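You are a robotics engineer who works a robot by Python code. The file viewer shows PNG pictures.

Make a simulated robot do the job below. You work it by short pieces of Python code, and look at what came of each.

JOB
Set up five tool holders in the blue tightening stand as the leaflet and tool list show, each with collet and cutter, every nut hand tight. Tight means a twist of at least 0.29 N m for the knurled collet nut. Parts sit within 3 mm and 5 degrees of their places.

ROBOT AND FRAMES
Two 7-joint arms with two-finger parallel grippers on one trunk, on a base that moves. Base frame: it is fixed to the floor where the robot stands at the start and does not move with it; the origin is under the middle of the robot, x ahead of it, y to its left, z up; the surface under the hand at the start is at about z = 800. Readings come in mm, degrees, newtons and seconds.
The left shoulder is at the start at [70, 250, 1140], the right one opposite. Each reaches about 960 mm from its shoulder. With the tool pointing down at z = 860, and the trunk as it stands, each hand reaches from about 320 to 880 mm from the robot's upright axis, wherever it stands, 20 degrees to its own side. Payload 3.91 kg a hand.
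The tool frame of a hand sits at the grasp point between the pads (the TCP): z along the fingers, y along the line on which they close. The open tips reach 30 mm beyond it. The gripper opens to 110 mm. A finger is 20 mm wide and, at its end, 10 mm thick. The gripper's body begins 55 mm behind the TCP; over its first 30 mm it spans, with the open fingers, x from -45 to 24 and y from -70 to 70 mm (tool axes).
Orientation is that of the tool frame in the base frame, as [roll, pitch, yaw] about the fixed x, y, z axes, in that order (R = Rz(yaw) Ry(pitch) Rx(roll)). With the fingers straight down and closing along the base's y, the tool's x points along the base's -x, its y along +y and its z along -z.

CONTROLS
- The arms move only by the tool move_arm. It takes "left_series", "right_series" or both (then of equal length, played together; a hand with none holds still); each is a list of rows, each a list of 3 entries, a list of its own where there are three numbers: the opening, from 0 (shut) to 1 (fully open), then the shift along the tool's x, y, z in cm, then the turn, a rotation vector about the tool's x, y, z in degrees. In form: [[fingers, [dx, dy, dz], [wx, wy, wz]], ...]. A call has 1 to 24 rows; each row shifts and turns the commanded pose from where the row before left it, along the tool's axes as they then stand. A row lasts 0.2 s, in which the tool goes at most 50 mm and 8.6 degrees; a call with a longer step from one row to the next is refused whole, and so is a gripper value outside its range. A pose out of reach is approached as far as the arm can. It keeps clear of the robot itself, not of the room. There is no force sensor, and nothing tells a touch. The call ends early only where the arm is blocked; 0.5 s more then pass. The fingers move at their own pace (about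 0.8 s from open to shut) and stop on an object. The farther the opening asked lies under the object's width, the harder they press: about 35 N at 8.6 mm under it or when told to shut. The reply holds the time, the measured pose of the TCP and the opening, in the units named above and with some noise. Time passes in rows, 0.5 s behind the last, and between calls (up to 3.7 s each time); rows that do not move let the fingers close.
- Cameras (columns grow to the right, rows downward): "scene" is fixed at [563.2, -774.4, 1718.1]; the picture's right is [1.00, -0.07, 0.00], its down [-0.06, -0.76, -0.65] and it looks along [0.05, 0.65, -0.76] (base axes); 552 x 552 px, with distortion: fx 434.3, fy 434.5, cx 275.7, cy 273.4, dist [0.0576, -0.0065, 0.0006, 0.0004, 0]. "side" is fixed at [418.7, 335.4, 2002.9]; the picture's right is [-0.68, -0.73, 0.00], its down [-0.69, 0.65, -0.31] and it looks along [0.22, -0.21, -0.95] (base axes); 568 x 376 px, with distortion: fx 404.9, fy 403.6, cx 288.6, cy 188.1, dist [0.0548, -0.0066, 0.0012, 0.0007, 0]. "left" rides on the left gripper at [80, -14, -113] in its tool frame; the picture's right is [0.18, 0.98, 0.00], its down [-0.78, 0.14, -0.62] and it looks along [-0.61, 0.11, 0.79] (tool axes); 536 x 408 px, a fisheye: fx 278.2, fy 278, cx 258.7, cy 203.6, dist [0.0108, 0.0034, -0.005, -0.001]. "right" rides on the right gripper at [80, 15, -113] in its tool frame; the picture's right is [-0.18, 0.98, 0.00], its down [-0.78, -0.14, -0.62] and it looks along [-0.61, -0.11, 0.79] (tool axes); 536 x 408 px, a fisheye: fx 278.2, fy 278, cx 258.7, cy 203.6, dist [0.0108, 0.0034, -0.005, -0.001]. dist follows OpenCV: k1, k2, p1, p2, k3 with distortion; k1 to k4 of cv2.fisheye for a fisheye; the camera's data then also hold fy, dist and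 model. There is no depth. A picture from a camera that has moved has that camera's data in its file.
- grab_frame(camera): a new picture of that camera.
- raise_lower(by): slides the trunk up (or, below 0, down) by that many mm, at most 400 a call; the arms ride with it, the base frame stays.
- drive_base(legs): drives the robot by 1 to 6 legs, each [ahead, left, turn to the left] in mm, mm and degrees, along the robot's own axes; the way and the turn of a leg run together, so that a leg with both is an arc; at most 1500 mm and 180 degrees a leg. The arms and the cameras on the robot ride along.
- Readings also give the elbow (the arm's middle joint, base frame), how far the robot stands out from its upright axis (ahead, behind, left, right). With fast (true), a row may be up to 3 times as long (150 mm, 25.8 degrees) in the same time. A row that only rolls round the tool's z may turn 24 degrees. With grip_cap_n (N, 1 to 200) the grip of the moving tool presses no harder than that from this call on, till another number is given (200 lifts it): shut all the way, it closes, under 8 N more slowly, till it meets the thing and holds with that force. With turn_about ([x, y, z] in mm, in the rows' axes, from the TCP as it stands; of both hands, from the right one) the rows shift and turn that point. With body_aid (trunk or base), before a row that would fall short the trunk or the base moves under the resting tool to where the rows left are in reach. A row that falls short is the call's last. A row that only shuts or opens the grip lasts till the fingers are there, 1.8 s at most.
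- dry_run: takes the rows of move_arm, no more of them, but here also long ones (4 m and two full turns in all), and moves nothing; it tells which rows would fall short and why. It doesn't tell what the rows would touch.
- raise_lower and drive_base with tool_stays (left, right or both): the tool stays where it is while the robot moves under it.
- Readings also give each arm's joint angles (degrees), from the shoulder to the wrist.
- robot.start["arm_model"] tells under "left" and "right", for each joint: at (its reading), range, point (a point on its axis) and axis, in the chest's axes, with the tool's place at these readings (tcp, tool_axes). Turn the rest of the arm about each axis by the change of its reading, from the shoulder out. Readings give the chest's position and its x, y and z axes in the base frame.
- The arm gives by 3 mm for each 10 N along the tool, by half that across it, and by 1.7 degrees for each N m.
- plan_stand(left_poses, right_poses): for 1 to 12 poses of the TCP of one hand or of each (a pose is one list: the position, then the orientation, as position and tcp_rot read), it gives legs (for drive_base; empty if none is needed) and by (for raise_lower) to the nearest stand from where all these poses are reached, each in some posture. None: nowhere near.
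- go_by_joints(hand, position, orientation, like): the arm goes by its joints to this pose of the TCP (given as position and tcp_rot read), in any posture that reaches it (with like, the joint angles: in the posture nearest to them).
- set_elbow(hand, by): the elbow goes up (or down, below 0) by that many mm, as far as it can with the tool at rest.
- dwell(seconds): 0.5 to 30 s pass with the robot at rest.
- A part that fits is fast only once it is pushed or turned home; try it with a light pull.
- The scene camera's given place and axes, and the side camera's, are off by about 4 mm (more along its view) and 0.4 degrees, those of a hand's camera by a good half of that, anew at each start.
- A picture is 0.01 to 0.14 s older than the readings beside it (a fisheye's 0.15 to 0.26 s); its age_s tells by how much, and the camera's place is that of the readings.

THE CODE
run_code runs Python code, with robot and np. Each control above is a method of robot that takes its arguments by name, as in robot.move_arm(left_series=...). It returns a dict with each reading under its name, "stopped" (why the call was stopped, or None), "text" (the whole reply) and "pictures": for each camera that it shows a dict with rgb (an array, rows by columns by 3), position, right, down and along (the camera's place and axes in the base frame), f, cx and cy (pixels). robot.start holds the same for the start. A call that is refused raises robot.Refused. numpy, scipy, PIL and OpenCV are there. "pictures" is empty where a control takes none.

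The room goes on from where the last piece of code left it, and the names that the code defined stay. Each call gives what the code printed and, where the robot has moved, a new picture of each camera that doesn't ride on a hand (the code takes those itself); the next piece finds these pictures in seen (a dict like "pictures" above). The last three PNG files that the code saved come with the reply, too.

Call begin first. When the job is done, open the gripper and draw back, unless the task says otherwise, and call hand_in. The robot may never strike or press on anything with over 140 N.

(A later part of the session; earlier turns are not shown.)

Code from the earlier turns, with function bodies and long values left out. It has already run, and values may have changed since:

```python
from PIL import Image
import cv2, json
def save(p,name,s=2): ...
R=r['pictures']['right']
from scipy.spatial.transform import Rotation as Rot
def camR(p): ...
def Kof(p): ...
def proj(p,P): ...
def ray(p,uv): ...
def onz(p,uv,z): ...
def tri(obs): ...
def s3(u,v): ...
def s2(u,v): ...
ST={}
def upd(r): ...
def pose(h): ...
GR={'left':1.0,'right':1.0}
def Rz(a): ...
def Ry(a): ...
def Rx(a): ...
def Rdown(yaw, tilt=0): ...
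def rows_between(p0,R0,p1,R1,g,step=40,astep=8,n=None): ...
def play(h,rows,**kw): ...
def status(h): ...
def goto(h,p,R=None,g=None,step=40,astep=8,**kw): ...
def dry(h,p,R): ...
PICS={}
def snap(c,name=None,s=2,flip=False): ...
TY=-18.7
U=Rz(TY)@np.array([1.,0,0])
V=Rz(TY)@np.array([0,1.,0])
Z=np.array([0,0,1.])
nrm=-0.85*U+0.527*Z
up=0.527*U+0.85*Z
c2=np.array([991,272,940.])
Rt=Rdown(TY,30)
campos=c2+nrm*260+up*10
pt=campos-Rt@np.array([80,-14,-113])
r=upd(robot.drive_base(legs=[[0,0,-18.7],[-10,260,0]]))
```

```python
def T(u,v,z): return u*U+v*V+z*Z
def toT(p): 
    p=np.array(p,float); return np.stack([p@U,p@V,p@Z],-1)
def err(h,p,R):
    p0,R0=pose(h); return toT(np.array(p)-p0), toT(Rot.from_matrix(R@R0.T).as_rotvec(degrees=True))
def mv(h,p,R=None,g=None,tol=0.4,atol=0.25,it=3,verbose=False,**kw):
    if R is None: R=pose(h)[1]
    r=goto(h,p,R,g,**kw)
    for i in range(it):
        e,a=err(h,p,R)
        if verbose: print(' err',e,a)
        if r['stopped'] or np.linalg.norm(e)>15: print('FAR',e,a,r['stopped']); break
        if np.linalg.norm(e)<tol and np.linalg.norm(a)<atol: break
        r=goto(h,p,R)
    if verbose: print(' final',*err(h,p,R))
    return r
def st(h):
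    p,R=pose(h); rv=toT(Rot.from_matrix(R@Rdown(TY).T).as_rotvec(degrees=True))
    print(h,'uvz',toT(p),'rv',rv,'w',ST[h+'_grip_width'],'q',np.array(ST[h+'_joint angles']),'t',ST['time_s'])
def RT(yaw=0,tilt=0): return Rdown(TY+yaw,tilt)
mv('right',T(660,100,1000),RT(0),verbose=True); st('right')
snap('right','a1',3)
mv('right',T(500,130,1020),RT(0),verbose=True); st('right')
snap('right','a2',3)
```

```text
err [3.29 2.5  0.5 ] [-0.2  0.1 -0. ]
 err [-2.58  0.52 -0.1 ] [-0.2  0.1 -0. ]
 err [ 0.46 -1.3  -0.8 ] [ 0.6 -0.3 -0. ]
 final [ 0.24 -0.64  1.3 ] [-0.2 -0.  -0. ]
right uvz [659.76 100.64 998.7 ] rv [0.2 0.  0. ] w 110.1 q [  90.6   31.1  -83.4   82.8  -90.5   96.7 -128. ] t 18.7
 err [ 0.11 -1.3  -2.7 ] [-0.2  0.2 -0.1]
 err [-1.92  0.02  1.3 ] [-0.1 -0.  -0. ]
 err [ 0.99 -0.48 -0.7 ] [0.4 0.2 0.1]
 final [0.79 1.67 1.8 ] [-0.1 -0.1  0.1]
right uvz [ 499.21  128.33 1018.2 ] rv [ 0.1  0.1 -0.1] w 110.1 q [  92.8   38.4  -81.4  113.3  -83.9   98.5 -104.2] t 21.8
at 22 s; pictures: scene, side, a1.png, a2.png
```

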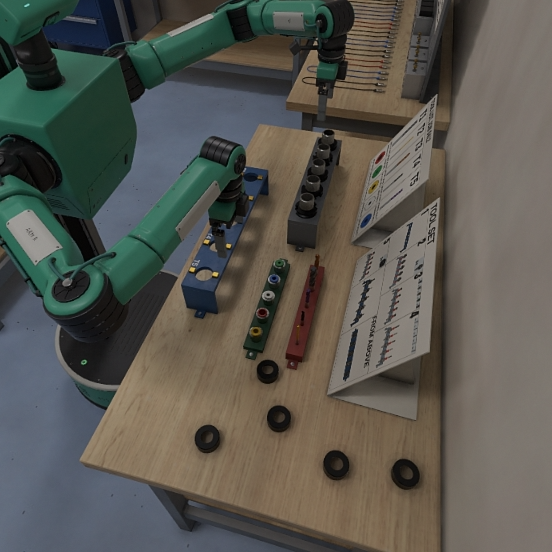

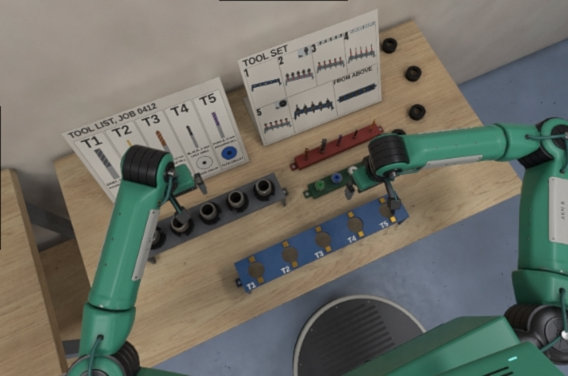

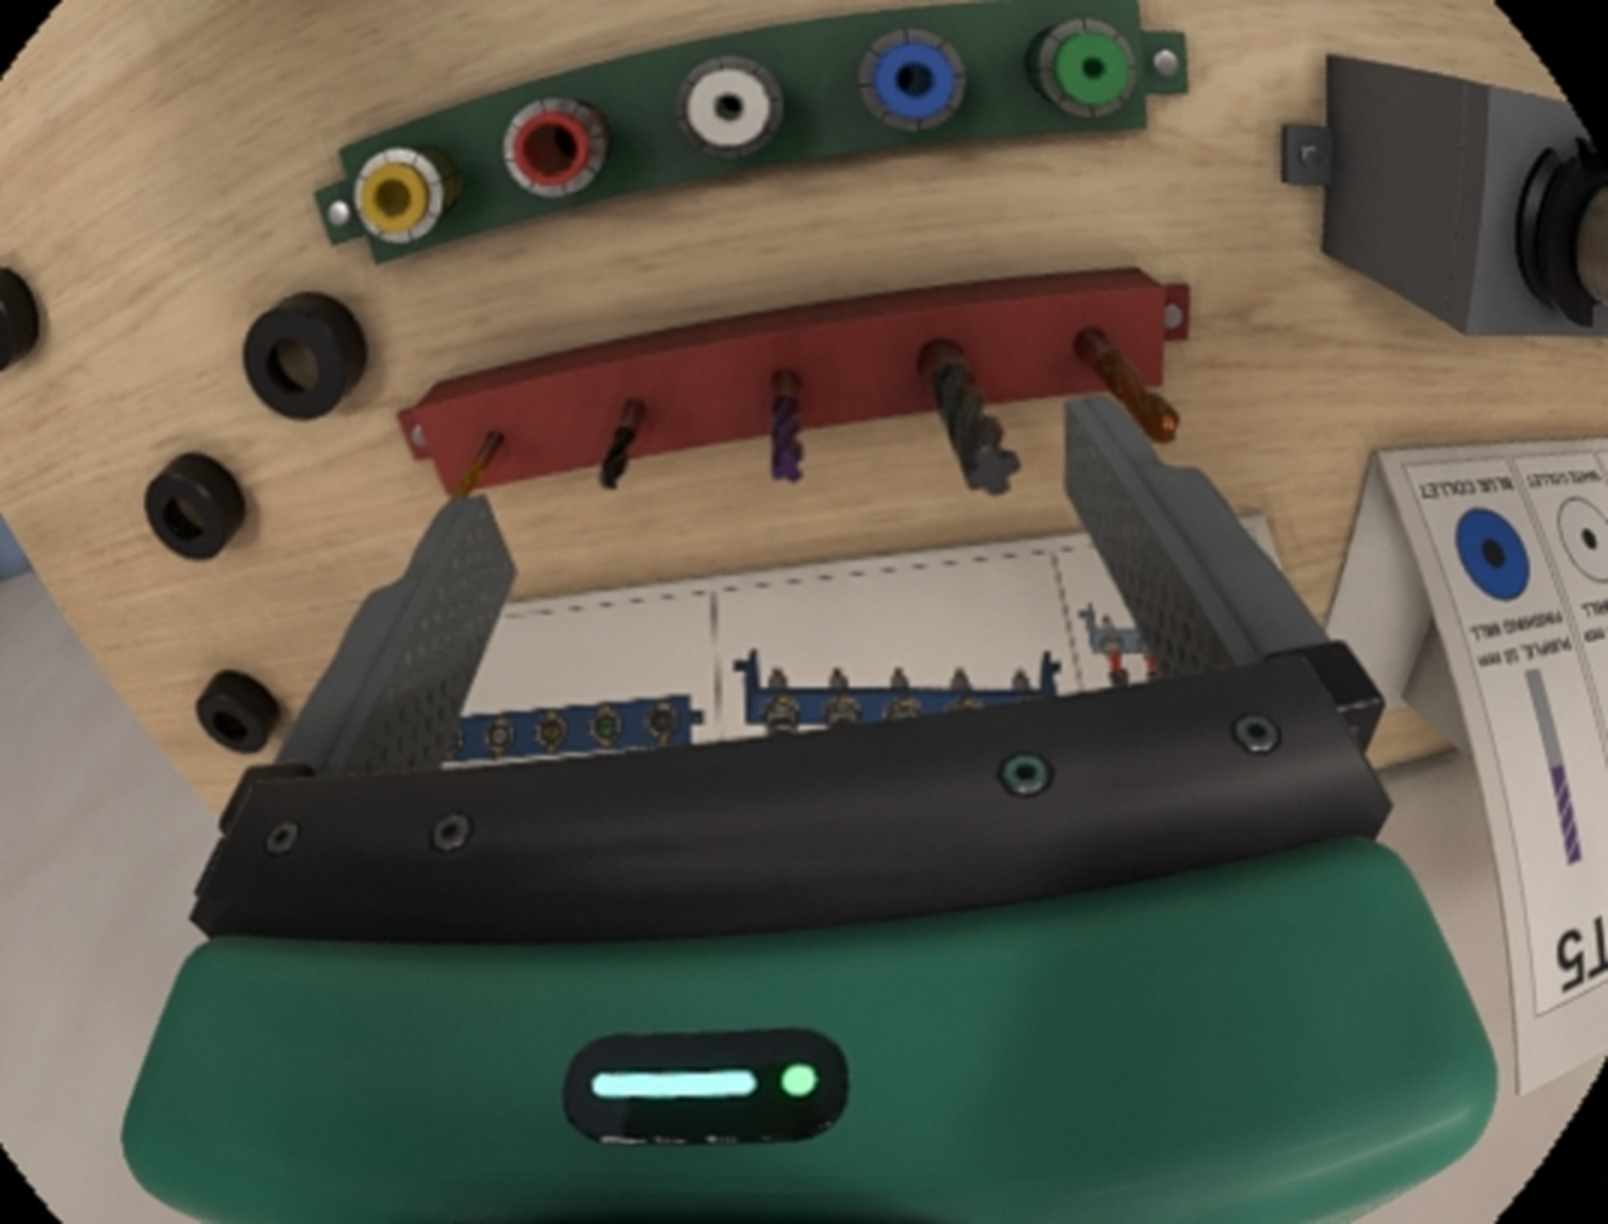

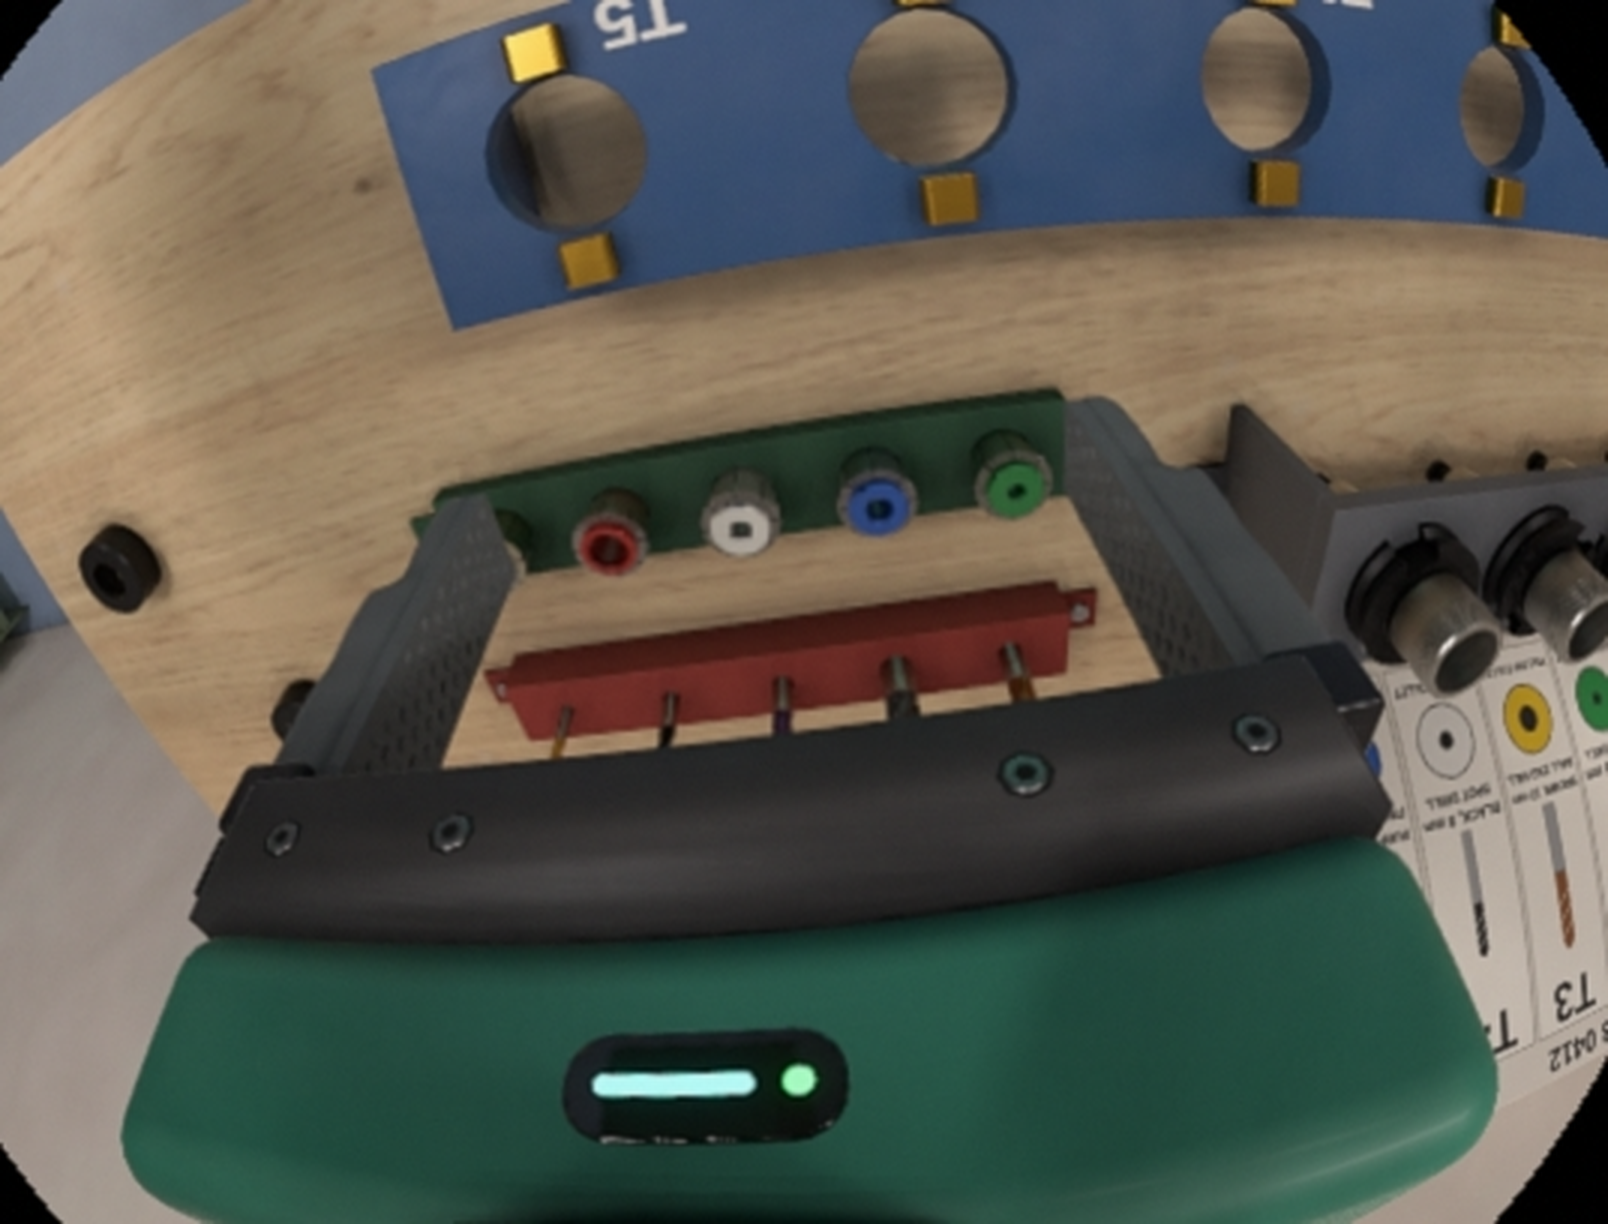

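```python
def rel(h,d=(0,0,0),n=1,g=None,rz=0,hold=0,**kw):
    # d in table axes (mm), rz: turn about tool z
    if g is not None: GR[h]=g
    p0,R0=pose(h); dw=T(*d)
    rows=rows_between(p0,R0,p0+dw,R0@Rz(rz),GR[h],n=n)+[[GR[h],[0,0,0],[0,0,0]]]*hold
    return play(h,rows,**kw)
h='right'
def pr(tag): 
    p,R=pose(h); print(tag,toT(p),toT(Rot.from_matrix(R@Rdown(TY).T).as_rotvec(degrees=True)),ST['time_s'],ST['chest position'])
for i in range(3): upd(robot.dwell(seconds=0.5)); pr('dw')
for d in [(0,0,0),(0,0,0),(1,0,0),(1,0,0),(1,0,0),(-1,0,0),(-1,0,0),(-1,0,0),(0,1,0),(0,1,0),(0,-1,0),(0,-1,0),(0,0,-10),(0,0,-10),(0,0,20)]:
    rel(h,d); pr(str(d))
    upd(robot.dwell(seconds=0.7)); pr('   dw')
```

```text
dw [ 499.21  128.33 1018.1 ] [ 0.1  0.1 -0.1] 22.3 [76.9, 249.0, 1133.8]
dw [ 499.21  128.33 1018.2 ] [ 0.   0.1 -0.1] 22.8 [76.9, 249.0, 1133.8]
dw [ 499.21  128.33 1018.2 ] [ 0.   0.1 -0.1] 23.3 [76.9, 249.0, 1133.8]
(0, 0, 0) [ 499.21  128.33 1018.2 ] [ 0.   0.1 -0.1] 23.6 [76.9, 249.0, 1133.8]
   dw [ 499.21  128.33 1018.2 ] [ 0.   0.1 -0.1] 24.3 [76.9, 249.0, 1133.8]
(0, 0, 0) [ 499.21  128.33 1018.2 ] [ 0.   0.1 -0.1] 24.6 [76.9, 249.0, 1133.8]
   dw [ 499.21  128.33 1018.2 ] [ 0.   0.1 -0.1] 25.3 [76.9, 249.0, 1133.8]
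(1, 0, 0) [ 501.04  130.11 1017.5 ] [ 0.   0.1 -0.1] 25.8 [76.9, 249.0, 1133.8]
   dw [ 501.04  130.11 1017.5 ] [ 0.   0.1 -0.1] 26.5 [76.9, 249.0, 1133.8]
(1, 0, 0) [ 500.38  128.93 1018.9 ] [ 0.   0.1 -0.1] 26.9 [76.9, 249.0, 1133.8]
   dw [ 500.47  128.97 1019.  ] [ 0.1  0.1 -0.1] 27.6 [76.9, 249.0, 1133.8]
(1, 0, 0) [ 503.6   129.71 1019.5 ] [ 0.   0.1 -0.1] 28.2 [76.9, 249.0, 1133.8]
   dw [ 503.6   129.71 1019.6 ] [ 0.   0.1 -0.1] 28.9 [76.9, 249.0, 1133.8]
(-1, 0, 0) [ 502.05  129.92 1018.  ] [ 0.   0.1 -0.1] 29.3 [76.9, 249.0, 1133.8]
   dw [ 502.18  129.86 1018.1 ] [ 0.   0.1 -0.1] 30.0 [76.9, 249.0, 1133.8]
(-1, 0, 0) [ 501.61  128.72 1019.3 ] [ 0.1  0.1 -0.1] 30.5 [76.9, 249.0, 1133.8]
   dw [ 501.64  128.62 1019.4 ] [ 0.   0.1 -0.1] 31.2 [76.9, 249.0, 1133.8]
(-1, 0, 0) [ 499.52  128.65 1019.7 ] [ 0.   0.1 -0.1] 31.8 [76.9, 249.0, 1133.8]
   dw [ 499.52  128.65 1019.8 ] [ 0.   0.1 -0.1] 32.5 [76.9, 249.0, 1133.8]
(0, 1, 0) [ 499.33  129.85 1019.5 ] [ 0.   0.1 -0.1] 32.8 [76.9, 249.0, 1133.8]
   dw [ 499.39  129.97 1019.6 ] [ 0.   0.1 -0.1] 33.5 [76.9, 249.0, 1133.8]
(0, 1, 0) [ 499.45  131.68 1018.3 ] [ 0.   0.1 -0.1] 34.0 [76.9, 249.0, 1133.8]
   dw [ 499.45  131.68 1018.3 ] [ 0.   0.1 -0.1] 34.7 [76.9, 249.0, 1133.8]
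(0, -1, 0) [ 499.3   130.26 1017.3 ] [ 0.   0.1 -0.1] 35.4 [76.8, 249.0, 1133.8]
   dw [ 499.52  130.23 1017.2 ] [ 0.   0.1 -0.1] 36.1 [76.9, 249.0, 1133.8]
(0, -1, 0) [ 499.39  129.34 1018.8 ] [ 0.1  0.1 -0.1] 36.4 [76.9, 249.0, 1133.8]
   dw [ 499.52  129.28 1018.8 ] [ 0.   0.1 -0.1] 37.1 [76.9, 249.0, 1133.8]
(0, 0, -10) [ 499.21  129.28 1007.  ] [ 0.   0.2 -0.1] 37.7 [77.0, 248.9, 1133.8]
   dw [ 499.01  129.53 1007.2 ] [ 0.   0.1 -0.1] 38.4 [76.9, 249.0, 1133.8]
(0, 0, -10) [500.57 128.68 998.7 ] [ 0.1  0.1 -0.1] 39.0 [76.9, 248.8, 1133.8]
   dw [500.47 128.65 999.  ] [ 0.   0.1 -0.1] 39.7 [76.9, 249.0, 1133.8]
(0, 0, 20) [ 498.16  128.61 1018.8 ] [ 0.1  0.1 -0.1] 40.4 [76.8, 249.1, 1133.8]
   dw [ 499.02  127.95 1019.3 ] [ 0.1  0.1 -0.1] 41.1 [76.9, 249.0, 1133.8]
at 41 s; pictures: scene, side
```

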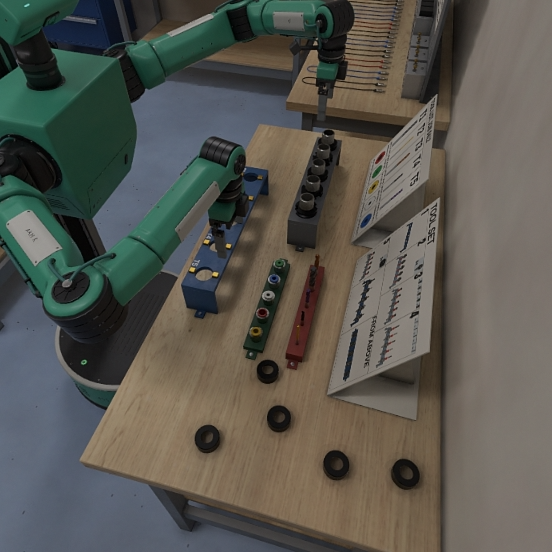

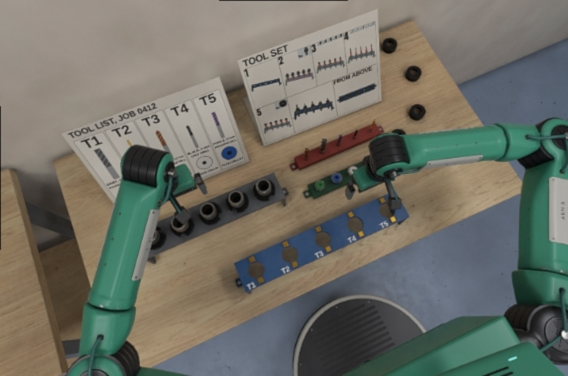

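```python
def gray(p): return cv2.cvtColor(np.asarray(p['rgb']).astype(np.uint8),cv2.COLOR_RGB2GRAY).astype(np.float32)
def shift(p0,p1,box):
    x0,y0,x1,y1=box; a=gray(p0)[y0:y1,x0:x1]; b=gray(p1)[y0:y1,x0:x1]
    W=np.eye(2,3,dtype=np.float32)
    cc_,W=cv2.findTransformECC(a,b,W,cv2.MOTION_TRANSLATION,(3,100,1e-6),None,3)
    return W[:,2]
p0=snap('right'); cum=np.zeros(3); P0=pose(h)[0]
for d in [(1,0,0),(-1,0,0),(1,0,0),(-1,0,0),(0,1,0),(0,-1,0),(0,1,0),(0,-1,0),(0.3,0,0),(0.3,0,0),(0.3,0,0),(0.3,0,0),(-1.2,0,0),(30,0,0),(-30,0,0),(0,30,0),(0,-30,0),(0,0,30),(0,0,-30)]:
    rel(h,d,hold=2); cum+=d; p1=snap('right')
    try: s=shift(p0,p1,(275,5,345,85))
    except Exception as e: s=None
    print(cum,'read',toT(pose(h)[0]-P0),'cam',toT(p1['position']-p0['position']),'px',s,np.array(ST['right_joint angles']))
```

```text
[1. 0. 0.] read [ 0.   0.  -0.1] cam [0. 0. 0.] px [ 0.1  -0.04] [  92.5   38.6  -81.1  113.3  -84.    98.7 -104.3]
[0. 0. 0.] read [ 0.53  0.6  -0.7 ] cam [-1.46  0.25  1.3 ] px [-1.16  0.33] [  92.6   38.4  -81.1  113.3  -84.    98.7 -104.2]
[1. 0. 0.] read [ 1.7   1.84 -1.4 ] cam [ 0.22  1.23 -0.2 ] px [-1.62 -0.88] [  92.5   38.3  -81.1  113.1  -84.2   98.7 -104.3]
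[0. 0. 0.] read [ 0.28  0.73 -0.4 ] cam [-0.19 -0.06  1.5 ] px [-0.5  -0.38] [  92.5   38.5  -81.1  113.3  -84.1   98.7 -104.3]
[0. 1. 0.] read [0.28 1.68 0.8 ] cam [-1.21  0.75  1.1 ] px [-1.81 -0.09] [  92.5   38.3  -81.1  113.2  -84.1   98.7 -104.2]
[0. 0. 0.] read [-0.26  1.07  0.9 ] cam [-0.76  0.38  1.5 ] px [-0.68  0.41] [  92.5   38.5  -81.   113.4  -84.    98.8 -104.2]
[0. 1. 0.] read [ 1.04  1.62 -1.1 ] cam [-2.35  1.32 -0.5 ] px [-1.71  0.74] [  92.5   38.4  -81.1  113.3  -84.1   98.7 -104.1]
[0. 0. 0.] read [ 0.75  0.89 -0.6 ] cam [-0.32  1.26  2.3 ] px [-1.37  0.34] [  92.5   38.5  -81.   113.3  -84.1   98.8 -104.2]
[0.3 0.  0. ] read [ 0.85  0.92 -0.6 ] cam [-0.26  1.39  2.3 ] px [-0.76 -0.07] [  92.5   38.5  -81.   113.3  -84.1   98.8 -104.2]
[0.6 0.  0. ] read [ 0.75  0.89 -0.6 ] cam [-0.26  1.39  2.3 ] px [-0.78 -0.03] [  92.5   38.5  -81.   113.3  -84.1   98.8 -104.2]
[0.9 0.  0. ] read [ 1.67  0.67 -0.5 ] cam [0.38 0.44 1.1 ] px [-1.5  -1.16] [  92.5   38.3  -81.   113.1  -84.1   98.8 -104.3]
[1.2 0.  0. ] read [ 1.64  0.77 -0.4 ] cam [0.35 0.54 1.1 ] px [-1.64 -0.92] [  92.5   38.3  -81.   113.1  -84.1   98.8 -104.3]
[0. 0. 0.] read [0.25 0.82 0.1 ] cam [-1.14  1.2   2.3 ] px [-1.5   0.01] [  92.6   38.4  -81.   113.3  -84.    98.8 -104.2]
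[30.  0.  0.] read [27.31  1.64  0.4 ] cam [27.23 -0.29  2.1 ] px None [  92.4   37.   -81.1  108.2  -85.    99.1 -107.9]
[0. 0. 0.] read [-1.05  1.54  0.3 ] cam [-2.25  1.35  0.  ] px [-1.79  2.86] [  92.2   38.3  -80.6  113.6  -84.1   99.1 -103.8]
[ 0. 30.  0.] read [-2.74 32.12  0.2 ] cam [-4.57 31.29  2.2 ] px [-15.82   5.21] [  92.8   34.2  -81.5  112.3  -84.1   98.3 -100.9]
[0. 0. 0.] read [-1.28  2.84 -0.5 ] cam [-2.85  0.62 -0.1 ] px [-0.93  3.05] [  92.3   38.5  -81.   113.8  -84.2   98.6 -103.9]
[ 0.  0. 30.] read [-1.97  1.45 30.3 ] cam [-3.93  1.63 31.5 ] px [-10.6    2.11] [  94.6   37.9  -79.2  112.7  -81.4  101.  -103.7]
[0. 0. 0.] read [-2.1   2.14 -0.6 ] cam [-2.41  1.51  1.8 ] px [-1.79  0.82] [  91.9   38.3  -80.7  113.5  -84.5   98.9 -103.9]
at 55 s; pictures: scene, side
```

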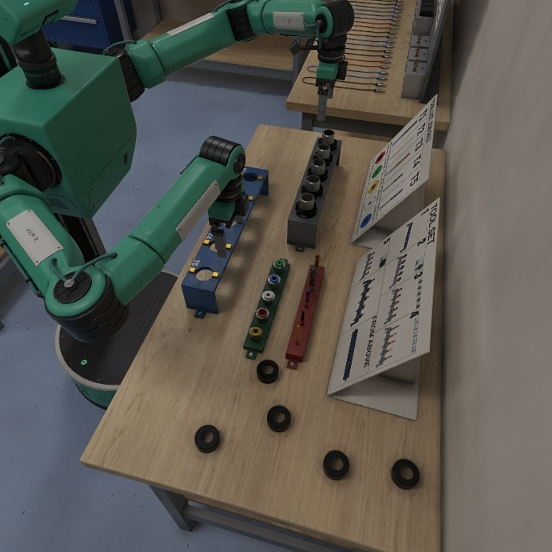

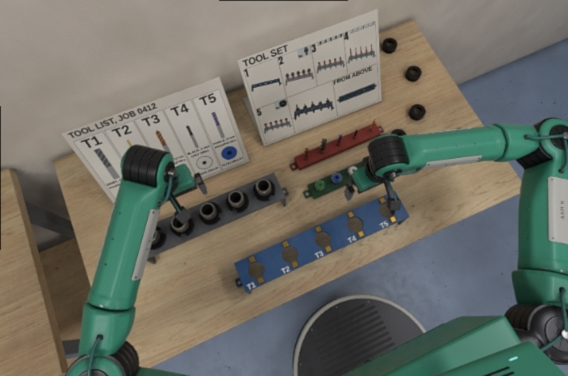

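```python
A1,A2=PICS['a1'],PICS['a2']
def t2(n,a,b):
    X,e=tri([(A1,s3(*a)),(A2,s3(*b))]); print(n,toT(X),np.round(e,1)); return X
t2('red',(551,150),(606,549));t2('white',(728,107),(740,529));t2('blue',(914,80),(878,509));t2('green',(1093,67),(1016,490))
t2('greenrack corner',(1144,127),(1066,497))
t2('redrack screw',(1172,316),(1079,612));t2('redrack screw2',(418,436),(502,690))
t2('redrack corner',(1162,384),(1067,671)); t2('purple foot',(786,380),(782,684))
for n,uv,sv in [('gold',(449,364),(1124,361)),('black',(533,353),(1070,390)),('purple',(617,377),(1021,407)),('grey',(701,402),(971,421))]:
    print(n)
for n,a,b in [('black',(612,480),(533,353)),('purple',(788,470),(617,376)),('grey',(992,466),(701,402))]:
    X,e=tri([(A1,s3(*a)),(R,s2(*b))]); print(n,toT(X),e)
for n,a,b in [('T5 key far',(589,262),(692,8)),('T4 key far',(951,199),(856,68)),('T3 key far',(1277,184),(972,129))]:
    X,e=tri([(A2,s3(*a)),(R,s2(*b))]); print(n,toT(X),e)
```

```text
red [593.9   40.88 844.52] [1.2 0.9]
white [593.37  98.03 846.98] [0.7 0.5]
blue [593.69 154.12 847.31] [0.7 0.5]
green [593.42 210.42 848.13] [0.7 0.5]
greenrack corner [617.23 239.29 819.97] [0.3 0.2]
redrack screw [693.78 252.51 810.54] [0.9 0.7]
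redrack screw2 [693.39 -59.23 808.51] [0.4 0.3]
redrack corner [714.05 240.75 830.61] [0.4 0.3]
purple foot [691.7   98.13 834.17] [0.8 0.5]
gold
black
purple
grey
black [696.25  41.36 880.62] [0.05130948995459368, 0.038443470366706506]
purple [695.27  98.11 896.6 ] [0.43173704109096145, 0.28551153573875687]
grey [693.09 153.94 916.47] [1.1504786424802944, 0.7099665542798053]
T5 key far [463.62  83.5  906.2 ] [0.009571949830840526, 0.01643678953524705]
T4 key far [463.88 183.28 906.29] [0.32965251345693913, 0.24020720943316126]
T3 key far [464.67 283.94 904.78] [0.26867927176180023, 0.1915541294874591]
at 55 s; pictures: none, as the robot has not moved
```

```python
def snap(c,name=None,s=2,flip=False,savef=True):
    r=upd(robot.grab_frame(camera=c)); p=dict(r['pictures'][c])
    if c in('left','right'):
        p['tcp'],p['R']=pose(c); p['q']=np.array(ST[c+'_joint angles']); p['hand']=c; p['w']=ST[c+'_grip_width']
        p['chest']=(np.array(ST['chest position']),np.array(ST['chest axes']))
    if name:
        PICS[name]=p
        if savef:
            im=Image.fromarray(np.asarray(p['rgb']).astype(np.uint8)); im=im.resize((im.width*s,im.height*s),Image.LANCZOS)
            if flip: im=im.rotate(180)
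            im.save(name+'.png')
    return p
def hold(h,n=2,**kw): return play(h,[[GR[h],[0,0,0],[0,0,0]]]*n,**kw)
def mosaic(names,fn,cols=3,s=1):
    ims=[np.asarray(PICS[n]['rgb']).astype(np.uint8) if isinstance(n,str) else n for n in names]
    while len(ims)%cols: ims.append(np.zeros_like(ims[0]))
    M=np.vstack([np.hstack(ims[i:i+cols]) for i in range(0,len(ims),cols)])
    im=Image.fromarray(M); im.resize((int(im.width*s),int(im.height*s)),Image.LANCZOS).save(fn)
calR=[]
poses=[(460,130,960,0,0),(440,183,950,0,0),(436,183,960,40,0),(436,183,960,-45,0),(436,183,960,-90,0),(436,183,960,-135,0),(436,183,960,-180,0),(436,183,1010,-220,0),
       (520,130,1000,-180,0),(594,100,970,-180,0),(594,100,970,-135,0),(594,100,970,-90,0),(594,100,970,-45,0),(594,100,970,0,0),(594,100,970,40,0),(560,120,970,0,-15),(620,120,990,0,15),(470,200,970,0,15),(450,280,960,0,0),(450,90,960,0,0)]
for i,(u,v,z,yw,tl) in enumerate(poses):
    r=goto('right',T(u,v,z),RT(yw,tl)); hold('right',2)
    e,a=err('right',T(u,v,z),RT(yw,tl))
    print(i,e,a,ST['right_joint angles'])
    if np.linalg.norm(e)>15: print(r['text']); break
    snap('right',f'cr{i}',savef=False); calR.append(f'cr{i}')
mosaic(calR,'m.png',4,0.8)
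```

```text
0 [-1.06 -1.57  1.  ] [-0.  -0.1  0.1] [88.4, 40.2, -84.8, 120.9, -89.0, 94.1, -99.0]
1 [-1.6  0.8 -0.2] [-0.1 -0.2  0. ] [87.3, 32.5, -86.1, 120.8, -90.8, 93.2, -91.5]
2 [ 0.13 -0.53 -1.  ] [-0.  -0.  -0.2] [87.7, 32.9, -84.9, 122.1, -89.8, 94.2, -130.7]
3 [0.85 1.08 0.2 ] [0.07 0.07 0.1 ] [87.7, 32.9, -85.7, 122.2, -90.3, 93.6, -45.4]
4 [-0.92  1.64  0.5 ] [-0.2  0.   0. ] [87.0, 32.8, -85.0, 121.9, -90.5, 94.0, -0.7]
5 [-0.69 -0.28  0.3 ] [-0.14 -0.14 -0.2 ] [88.1, 32.6, -85.4, 121.9, -89.6, 93.8, 44.3]
6 [ 1.81  0.14 -1.2 ] [ 0.1 -0.   0.1] [88.8, 32.5, -86.3, 122.0, -89.5, 93.2, 90.0]
7 [-2.01 -1.05  1.6 ] [ 0.27  0.17 -0.1 ] [93.1, 32.1, -83.0, 120.8, -83.7, 96.2, 129.4]
8 [ 3.28 -0.56 -1.7 ] [ 0.1 -0.2  0.2] [90.6, 37.4, -82.1, 110.6, -86.8, 97.6, 73.9]
9 [-2.15  1.36  1.1 ] [0.  0.2 0.2] [87.9, 37.0, -83.6, 97.4, -91.4, 95.0, 60.7]
10 [-0.4   0.89 -1.  ] [-0.35 -0.07 -0.3 ] [87.5, 37.0, -83.6, 97.6, -91.3, 94.7, 15.6]
11 [-0.14 -0.5   0.6 ] [0.2 0.1 0.2] [87.3, 36.8, -83.7, 97.8, -91.8, 94.9, -28.7]
12 [0.8  0.14 0.2 ] [-0.21 -0.21  0.  ] [87.2, 37.1, -83.5, 97.7, -91.5, 95.0, -74.3]
13 [ 0.43 -0.94  1.  ] [ 0.2  0.3 -0.2] [87.2, 37.0, -84.1, 97.9, -92.2, 94.2, -119.2]
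14 [-0.71 -0.37 -2.3 ] [ 0.14 -0.01  0.2 ] [87.3, 36.9, -84.0, 97.5, -91.8, 94.5, -159.1]
15 [0.88 1.48 2.1 ] [-0.39  0.1   0.  ] [86.5, 33.7, -83.3, 94.1, -79.3, 101.7, -117.9]
16 [-0.53  1.07 -1.9 ] [ 0.1  -0.4  -0.07] [89.7, 36.0, -84.2, 101.1, -102.7, 89.3, -115.3]
17 [-2.55 -3.02  3.8 ] [-0.   0.2 -0.1] [87.4, 29.6, -86.3, 122.6, -106.1, 93.9, -87.9]
18 [ 1.48  2.23 -1.  ] [ 0.1  0.2 -0.1] [85.7, 17.8, -83.7, 111.5, -92.4, 96.1, -86.5]
19 [ 1.71  1.82 -1.7 ] [ 0.  -0.2 -0.1] [83.8, 46.9, -80.7, 124.9, -90.7, 96.3, -102.2]
at 94 s; pictures: scene, side, m.png
```

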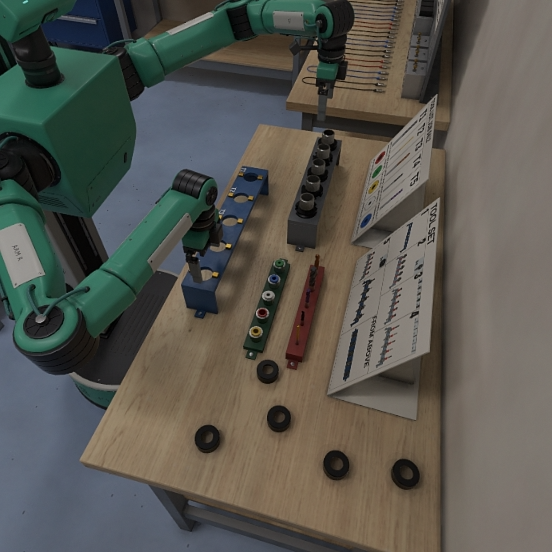

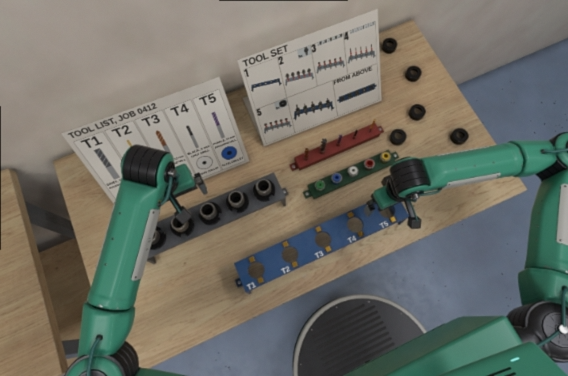

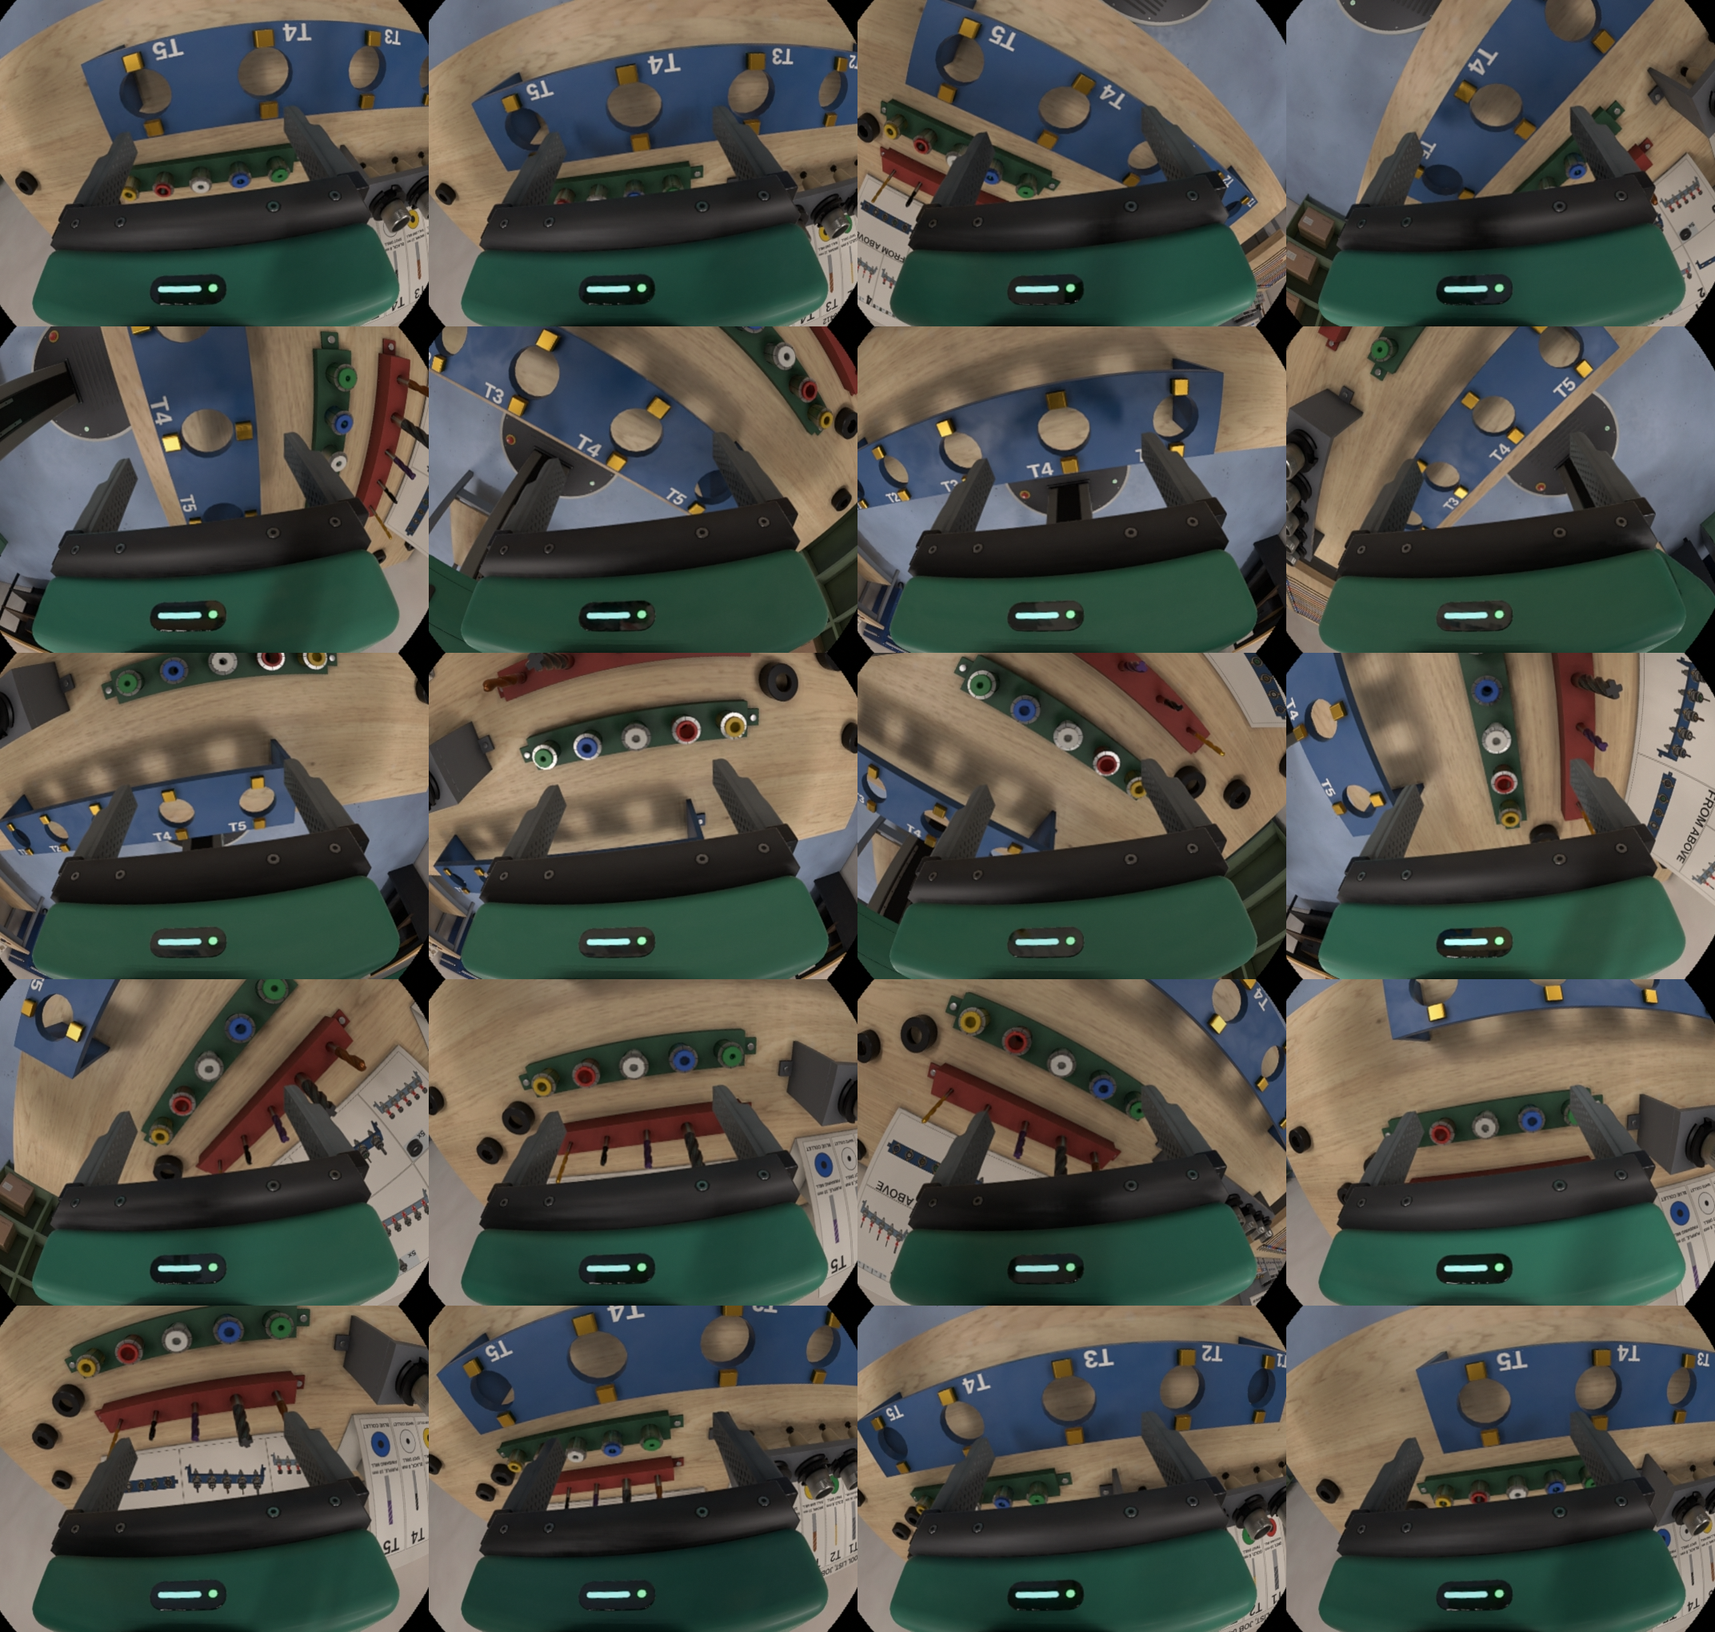

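```python
def TT(uvz):
    uvz=np.array(uvz,float); return uvz[...,0:1]*U+uvz[...,1:2]*V+uvz[...,2:3]*Z
def ortho(p,c,half,res=0.5,interp=cv2.INTER_CUBIC):
    # plan view: up=+u, left=+v ; c=(u,v,z); half=(hu,hv)
    if np.isscalar(half): half=(half,half)
    nu,nv=int(round(half[0]/res)),int(round(half[1]/res))
    uu,vv=np.meshgrid(c[0]-np.arange(-nu,nu+1)*res,c[1]-np.arange(-nv,nv+1)*res,indexing='ij')
    px=proj(p,TT(np.stack([uu,vv,np.full_like(uu,c[2])],-1).reshape(-1,3))).reshape(uu.shape+(2,)).astype(np.float32)
    return cv2.remap(np.asarray(p['rgb']).astype(np.uint8),px[...,0],px[...,1],interp),px
def grid(im,c,res,step=10,col=(255,255,0)):
    im=np.ascontiguousarray(im); H,W=im.shape[:2]; nu,nv=H//2,W//2
    for u in np.arange(np.ceil((c[0]-nu*res)/step)*step,c[0]+nu*res,step):
        y=int(round(nu-(u-c[0])/res)); cv2.line(im,(0,y),(6,y),col,1); cv2.putText(im,str(int(u)),(8,y+4),0,0.35,col,1)
    for v in np.arange(np.ceil((c[1]-nv*res)/step)*step,c[1]+nv*res,step):
        x=int(round(nv-(v-c[1])/res)); cv2.line(im,(x,0),(x,6),col,1); cv2.putText(im,str(int(v)),(x-10,18),0,0.35,col,1)
    return im
ims=[grid(ortho(PICS[n],(436,190,900),(55,190),0.3)[0],(436,190,900),0.3,20) for n in['cr1','cr6']]
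ims+=[grid(ortho(PICS[n],(594,100,847),(55,190),0.3)[0],(594,100,847),0.3,20) for n in['cr13','cr9']]
mosaic(ims,'m.png',1)
p=PICS['cr1']; print(p['R'].T@(p['position']-p['tcp']), (p['R'].T@camR(p)).T)
X=np.array([PICS[n]['R'].T@(PICS[n]['position']-PICS[n]['tcp']) for n in calR]); print(X.mean(0),X.std(0))
Rm=Rot.from_matrix([PICS[n]['R'].T@camR(PICS[n]) for n in calR]); print((Rm*Rm.mean().inv()).as_rotvec(degrees=True).std(0))
```

```text
[  78.61   16.38 -113.7 ] [[-0.18  0.98  0.  ]
 [-0.78 -0.14 -0.62]
 [-0.61 -0.11  0.79]]
[  80.25   14.37 -113.43] [1.1  1.04 0.86]
[0.07 0.07 0.07]
at 94 s; pictures: m.png
```

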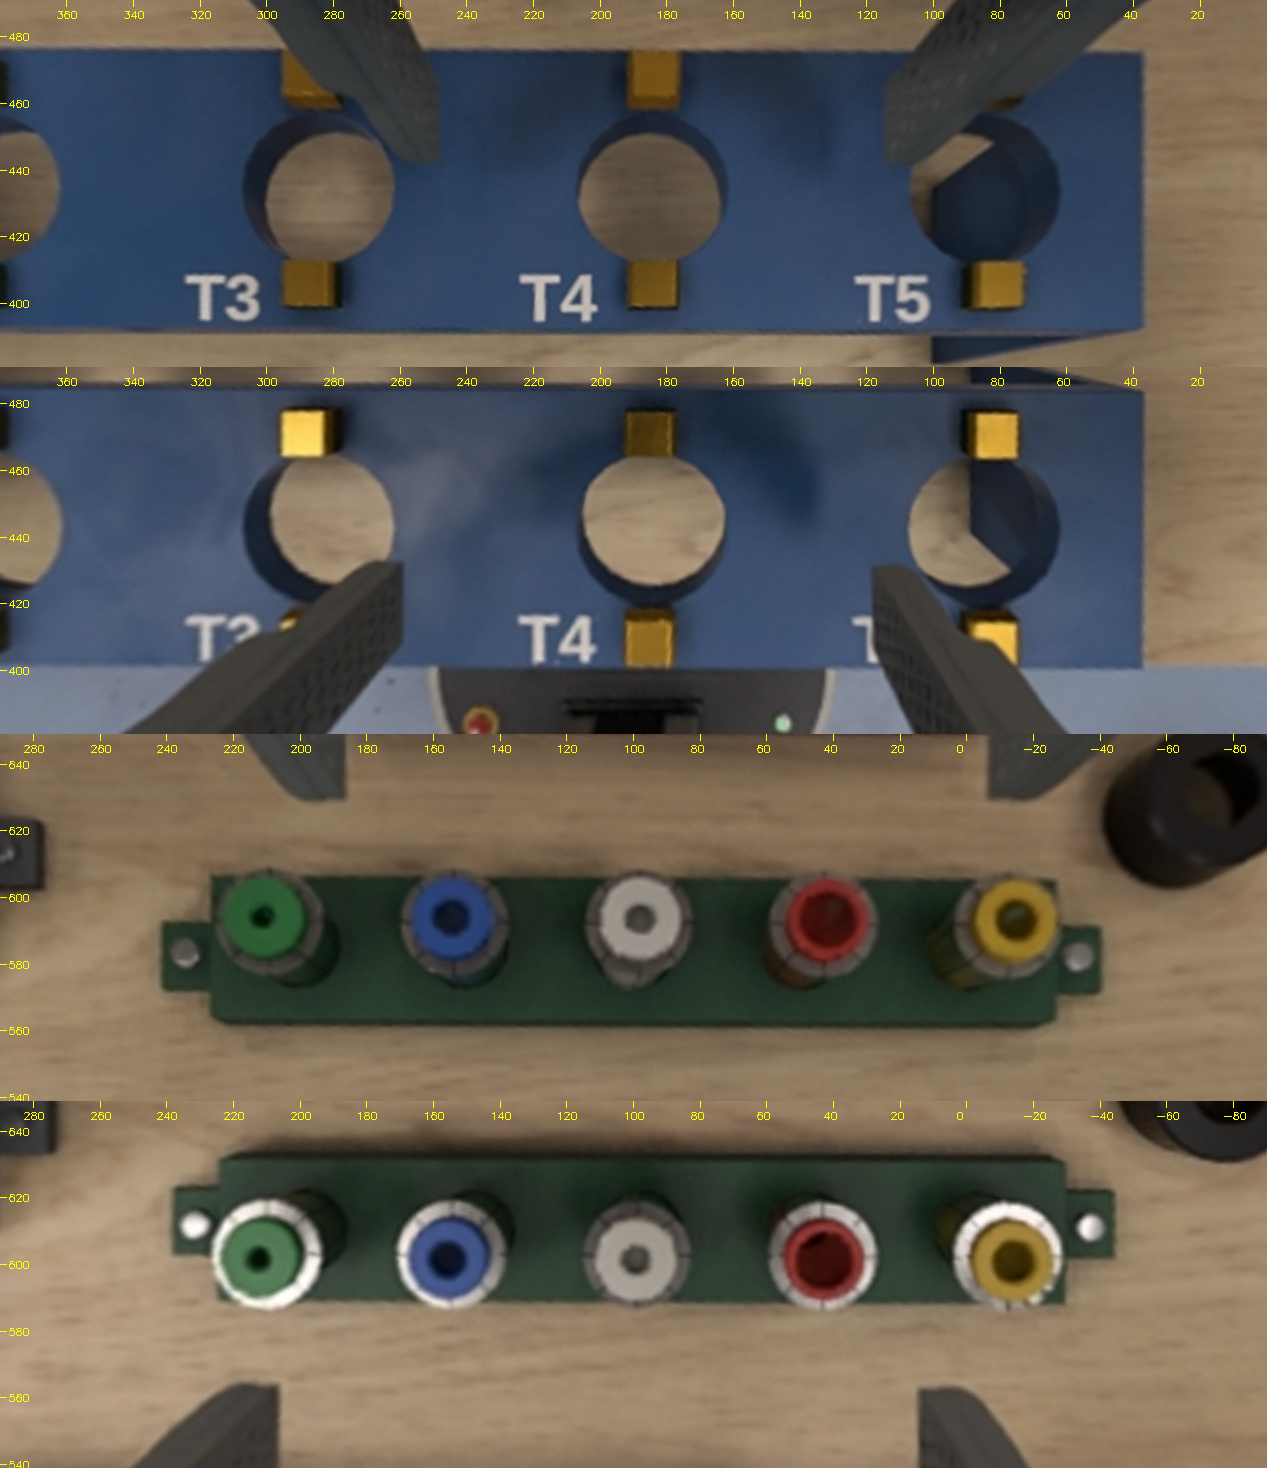

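```python
HE={}
for hh,names in (('right',calR),):
    X=np.array([PICS[n]['R'].T@(PICS[n]['position']-PICS[n]['tcp']) for n in names]).mean(0)
    Rm=Rot.from_matrix([PICS[n]['R'].T@camR(PICS[n]) for n in names]).mean().as_matrix()
    HE[hh]={'t0':X,'R0':Rm,'t':X.copy(),'R':Rm.copy()}
def toolpose(p):
    he=HE[p['hand']]
    R2=camR(p)@he['R0'].T
    Rm=Rot.from_matrix([p['R'],R2]).mean().as_matrix()
    return 0.5*(p['tcp']+np.array(p['position'])-Rm@he['t0']),Rm
def withcam(p,pos,Rc):
    q=dict(p); q['position']=np.array(pos); q['right'],q['down'],q['along']=Rc[:,0],Rc[:,1],Rc[:,2]; q['raw']=p.get('raw',p); return q
def cal(p,dx=None,he=None):
    p=p.get('raw',p)
    t,Rm=toolpose(p)
    if dx is not None: t=t+dx[:3]; Rm=Rot.from_rotvec(dx[3:],degrees=True).as_matrix()@Rm
    he=he or HE[p['hand']]
    q=withcam(p,t+Rm@he['t'],Rm@he['R']); q['tcp']=t; q['R']=Rm; return q
GM={}
m=np.zeros((408*3,536*3),np.uint8)
for poly in ([(485,490),(520,570),(445,765),(265,770),(365,595),(395,575),(445,495)],[(1060,395),(1112,392),(1168,457),(1205,465),(1305,650),(1160,685),(1060,490)],[(235,765),(1335,638),(1400,700),(1608,1224),(0,1224)]):
    cv2.fillPoly(m,[np.array(poly)],1)
GM['right']=m[1::3,1::3]
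def occl(p,px):
    x=np.round(px[...,0]).astype(int);y=np.round(px[...,1]).astype(int)
    bad=(x<2)|(y<2)|(x>533)|(y>405)|(np.hypot(x-258.7,y-203.6)>290)
    return bad|(GM[p['hand']][np.clip(y,0,407),np.clip(x,0,535)]>0)
def feat(im,mode):
    im=im.astype(np.float32)
    if mode=='g': return im.mean(2)
    if mode=='y': return np.clip((im[...,0]-im[...,2])/(im.sum(2)+30),-0.1,0.25)*400
def match(p,lm,search=8,res=0.4):
    hs=np.array(lm['half'])
    im,px=ortho(p,lm['c'],hs+search,res)
    s=cv2.matchTemplate(feat(im,lm['mode']),lm['tpl'],cv2.TM_CCOEFF_NORMED)
    y,x=np.unravel_index(np.argmax(s),s.shape)
    if y in(0,s.shape[0]-1) or x in (0,s.shape[1]-1): return None
    th,tw=lm['tpl'].shape
    if occl(p,px[y:y+th,x:x+tw]).any(): return None
    dy=0.5*(s[y-1,x]-s[y+1,x])/(s[y-1,x]-2*s[y,x]+s[y+1,x]); dx=0.5*(s[y,x-1]-s[y,x+1])/(s[y,x-1]-2*s[y,x]+s[y,x+1])
    c=np.array(lm['c'])+np.array([-(y+dy-(s.shape[0]-1)/2)*res,-(x+dx-(s.shape[1]-1)/2)*res,0])
    return proj(p,TT(c))[0],s[y,x],c
LM={}
def addlm(name,p,c,half,mode='g'):
    LM[name]={'c':np.array(c,float),'half':half,'mode':mode,'tpl':feat(ortho(p,c,half,0.4)[0],mode)}
def synth(name,c,r,half):
    n=int(round(half/0.4)); yy,xx=np.mgrid[-n:n+1,-n:n+1]*0.4
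    LM[name]={'c':np.array(c,float),'half':(half,half),'mode':'g','tpl':cv2.GaussianBlur((np.hypot(xx,yy)>r).astype(np.float32)*100,(0,0),2)}
p=cal(PICS['cr1'])
addlm('T3',p,(401.5,313,900),(8.8,13.2));addlm('T4',p,(401.5,212,900),(8.8,13.2));addlm('T5',p,(401.5,112,900),(8.8,13.2))
for n,v,r_ in (('green',210.5,3.3),('blue',154.2,5.3),('white',98,4.3),('red',41.5,8.3),('yellow',-15,6.3)): synth(n,(597,v,847),r_,r_+2.4)
def observe(pics,lms,search,thr=0.75):
    obs=[]
    for n,p in pics.items():
        for k in lms:
            d=TT(LM[k]['c'])-p['position']
            if np.linalg.norm(d)>340 or -d[2]/np.linalg.norm(d)<0.66: continue
            m=match(p,LM[k],search)
            if m and m[1]>thr: obs.append((n,k,m[0],m[1],m[2]))
    return obs
CP={n:cal(PICS[n]) for n in calR}
obs=observe(CP,LM,12)
for k in LM: print(k,[(o[0],round(float(o[3]),2),np.round(o[4][:2],1).tolist()) for o in obs if o[1]==k])
```

```text
T3 [('cr1', 1.0, [401.5, 313.0]), ('cr5', 0.99, [408.0, 315.8]), ('cr7', 0.95, [409.0, 310.2]), ('cr18', 0.98, [401.8, 314.0])]
T4 [('cr0', 0.99, [402.0, 213.2]), ('cr1', 1.0, [401.5, 212.0]), ('cr2', 0.98, [403.1, 210.8]), ('cr3', 0.98, [402.9, 215.4]), ('cr4', 0.97, [405.1, 216.4]), ('cr5', 0.98, [408.0, 214.8]), ('cr6', 0.98, [409.0, 212.4]), ('cr7', 0.97, [408.8, 209.4]), ('cr8', 0.92, [409.3, 212.7]), ('cr18', 0.98, [401.8, 212.5]), ('cr19', 0.99, [402.3, 212.8])]
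T5 [('cr0', 0.99, [401.9, 112.6]), ('cr1', 1.0, [401.5, 112.0]), ('cr2', 0.99, [403.0, 110.0]), ('cr4', 0.98, [405.2, 116.0]), ('cr5', 0.98, [408.0, 114.5]), ('cr7', 0.98, [408.6, 109.0]), ('cr8', 0.95, [409.0, 112.2]), ('cr17', 0.99, [399.6, 113.1]), ('cr18', 0.98, [401.8, 111.9]), ('cr19', 0.99, [402.2, 112.1])]
green [('cr4', 0.98, [599.4, 214.8]), ('cr7', 0.99, [601.9, 207.6]), ('cr8', 0.98, [601.9, 210.5]), ('cr9', 0.98, [601.5, 211.7]), ('cr10', 0.98, [600.2, 212.9]), ('cr12', 0.98, [595.3, 214.3]), ('cr13', 0.98, [593.4, 211.1]), ('cr16', 0.98, [591.9, 210.5]), ('cr17', 0.97, [591.5, 210.4])]
blue [('cr4', 0.97, [599.2, 158.1]), ('cr8', 0.98, [601.7, 153.8]), ('cr9', 0.98, [601.2, 155.1]), ('cr10', 0.96, [600.0, 156.4]), ('cr11', 0.97, [597.9, 157.7]), ('cr12', 0.97, [594.9, 157.7]), ('cr13', 0.99, [593.4, 154.6]), ('cr14', 0.98, [595.0, 152.1]), ('cr15', 0.97, [596.3, 154.1]), ('cr16', 0.98, [591.8, 154.3])]
white [('cr4', 0.99, [599.0, 101.4]), ('cr5', 0.99, [601.2, 99.5]), ('cr8', 0.98, [601.6, 97.6]), ('cr9', 0.98, [601.0, 98.6]), ('cr10', 0.97, [599.9, 99.8]), ('cr11', 0.98, [597.4, 100.9]), ('cr12', 0.97, [594.7, 101.2]), ('cr13', 0.98, [593.0, 98.0]), ('cr14', 0.97, [594.8, 95.5]), ('cr15', 0.94, [596.3, 97.2]), ('cr16', 0.98, [591.5, 98.0])]
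red [('cr5', 0.94, [601.1, 42.8]), ('cr9', 0.82, [600.6, 42.4]), ('cr10', 0.77, [599.3, 43.2]), ('cr11', 0.85, [597.0, 44.5]), ('cr12', 0.92, [594.2, 44.4]), ('cr13', 0.93, [592.8, 41.7]), ('cr14', 0.94, [594.5, 39.0]), ('cr15', 0.92, [595.5, 40.5]), ('cr16', 0.94, [591.2, 41.8])]
yellow [('cr9', 0.98, [600.3, -14.8]), ('cr11', 0.98, [597.0, -11.7]), ('cr12', 0.98, [593.8, -12.2]), ('cr13', 0.98, [592.5, -14.8]), ('cr14', 0.98, [594.3, -17.6]), ('cr16', 0.98, [590.8, -14.2])]
at 94 s; pictures: none, as the robot has not moved
```

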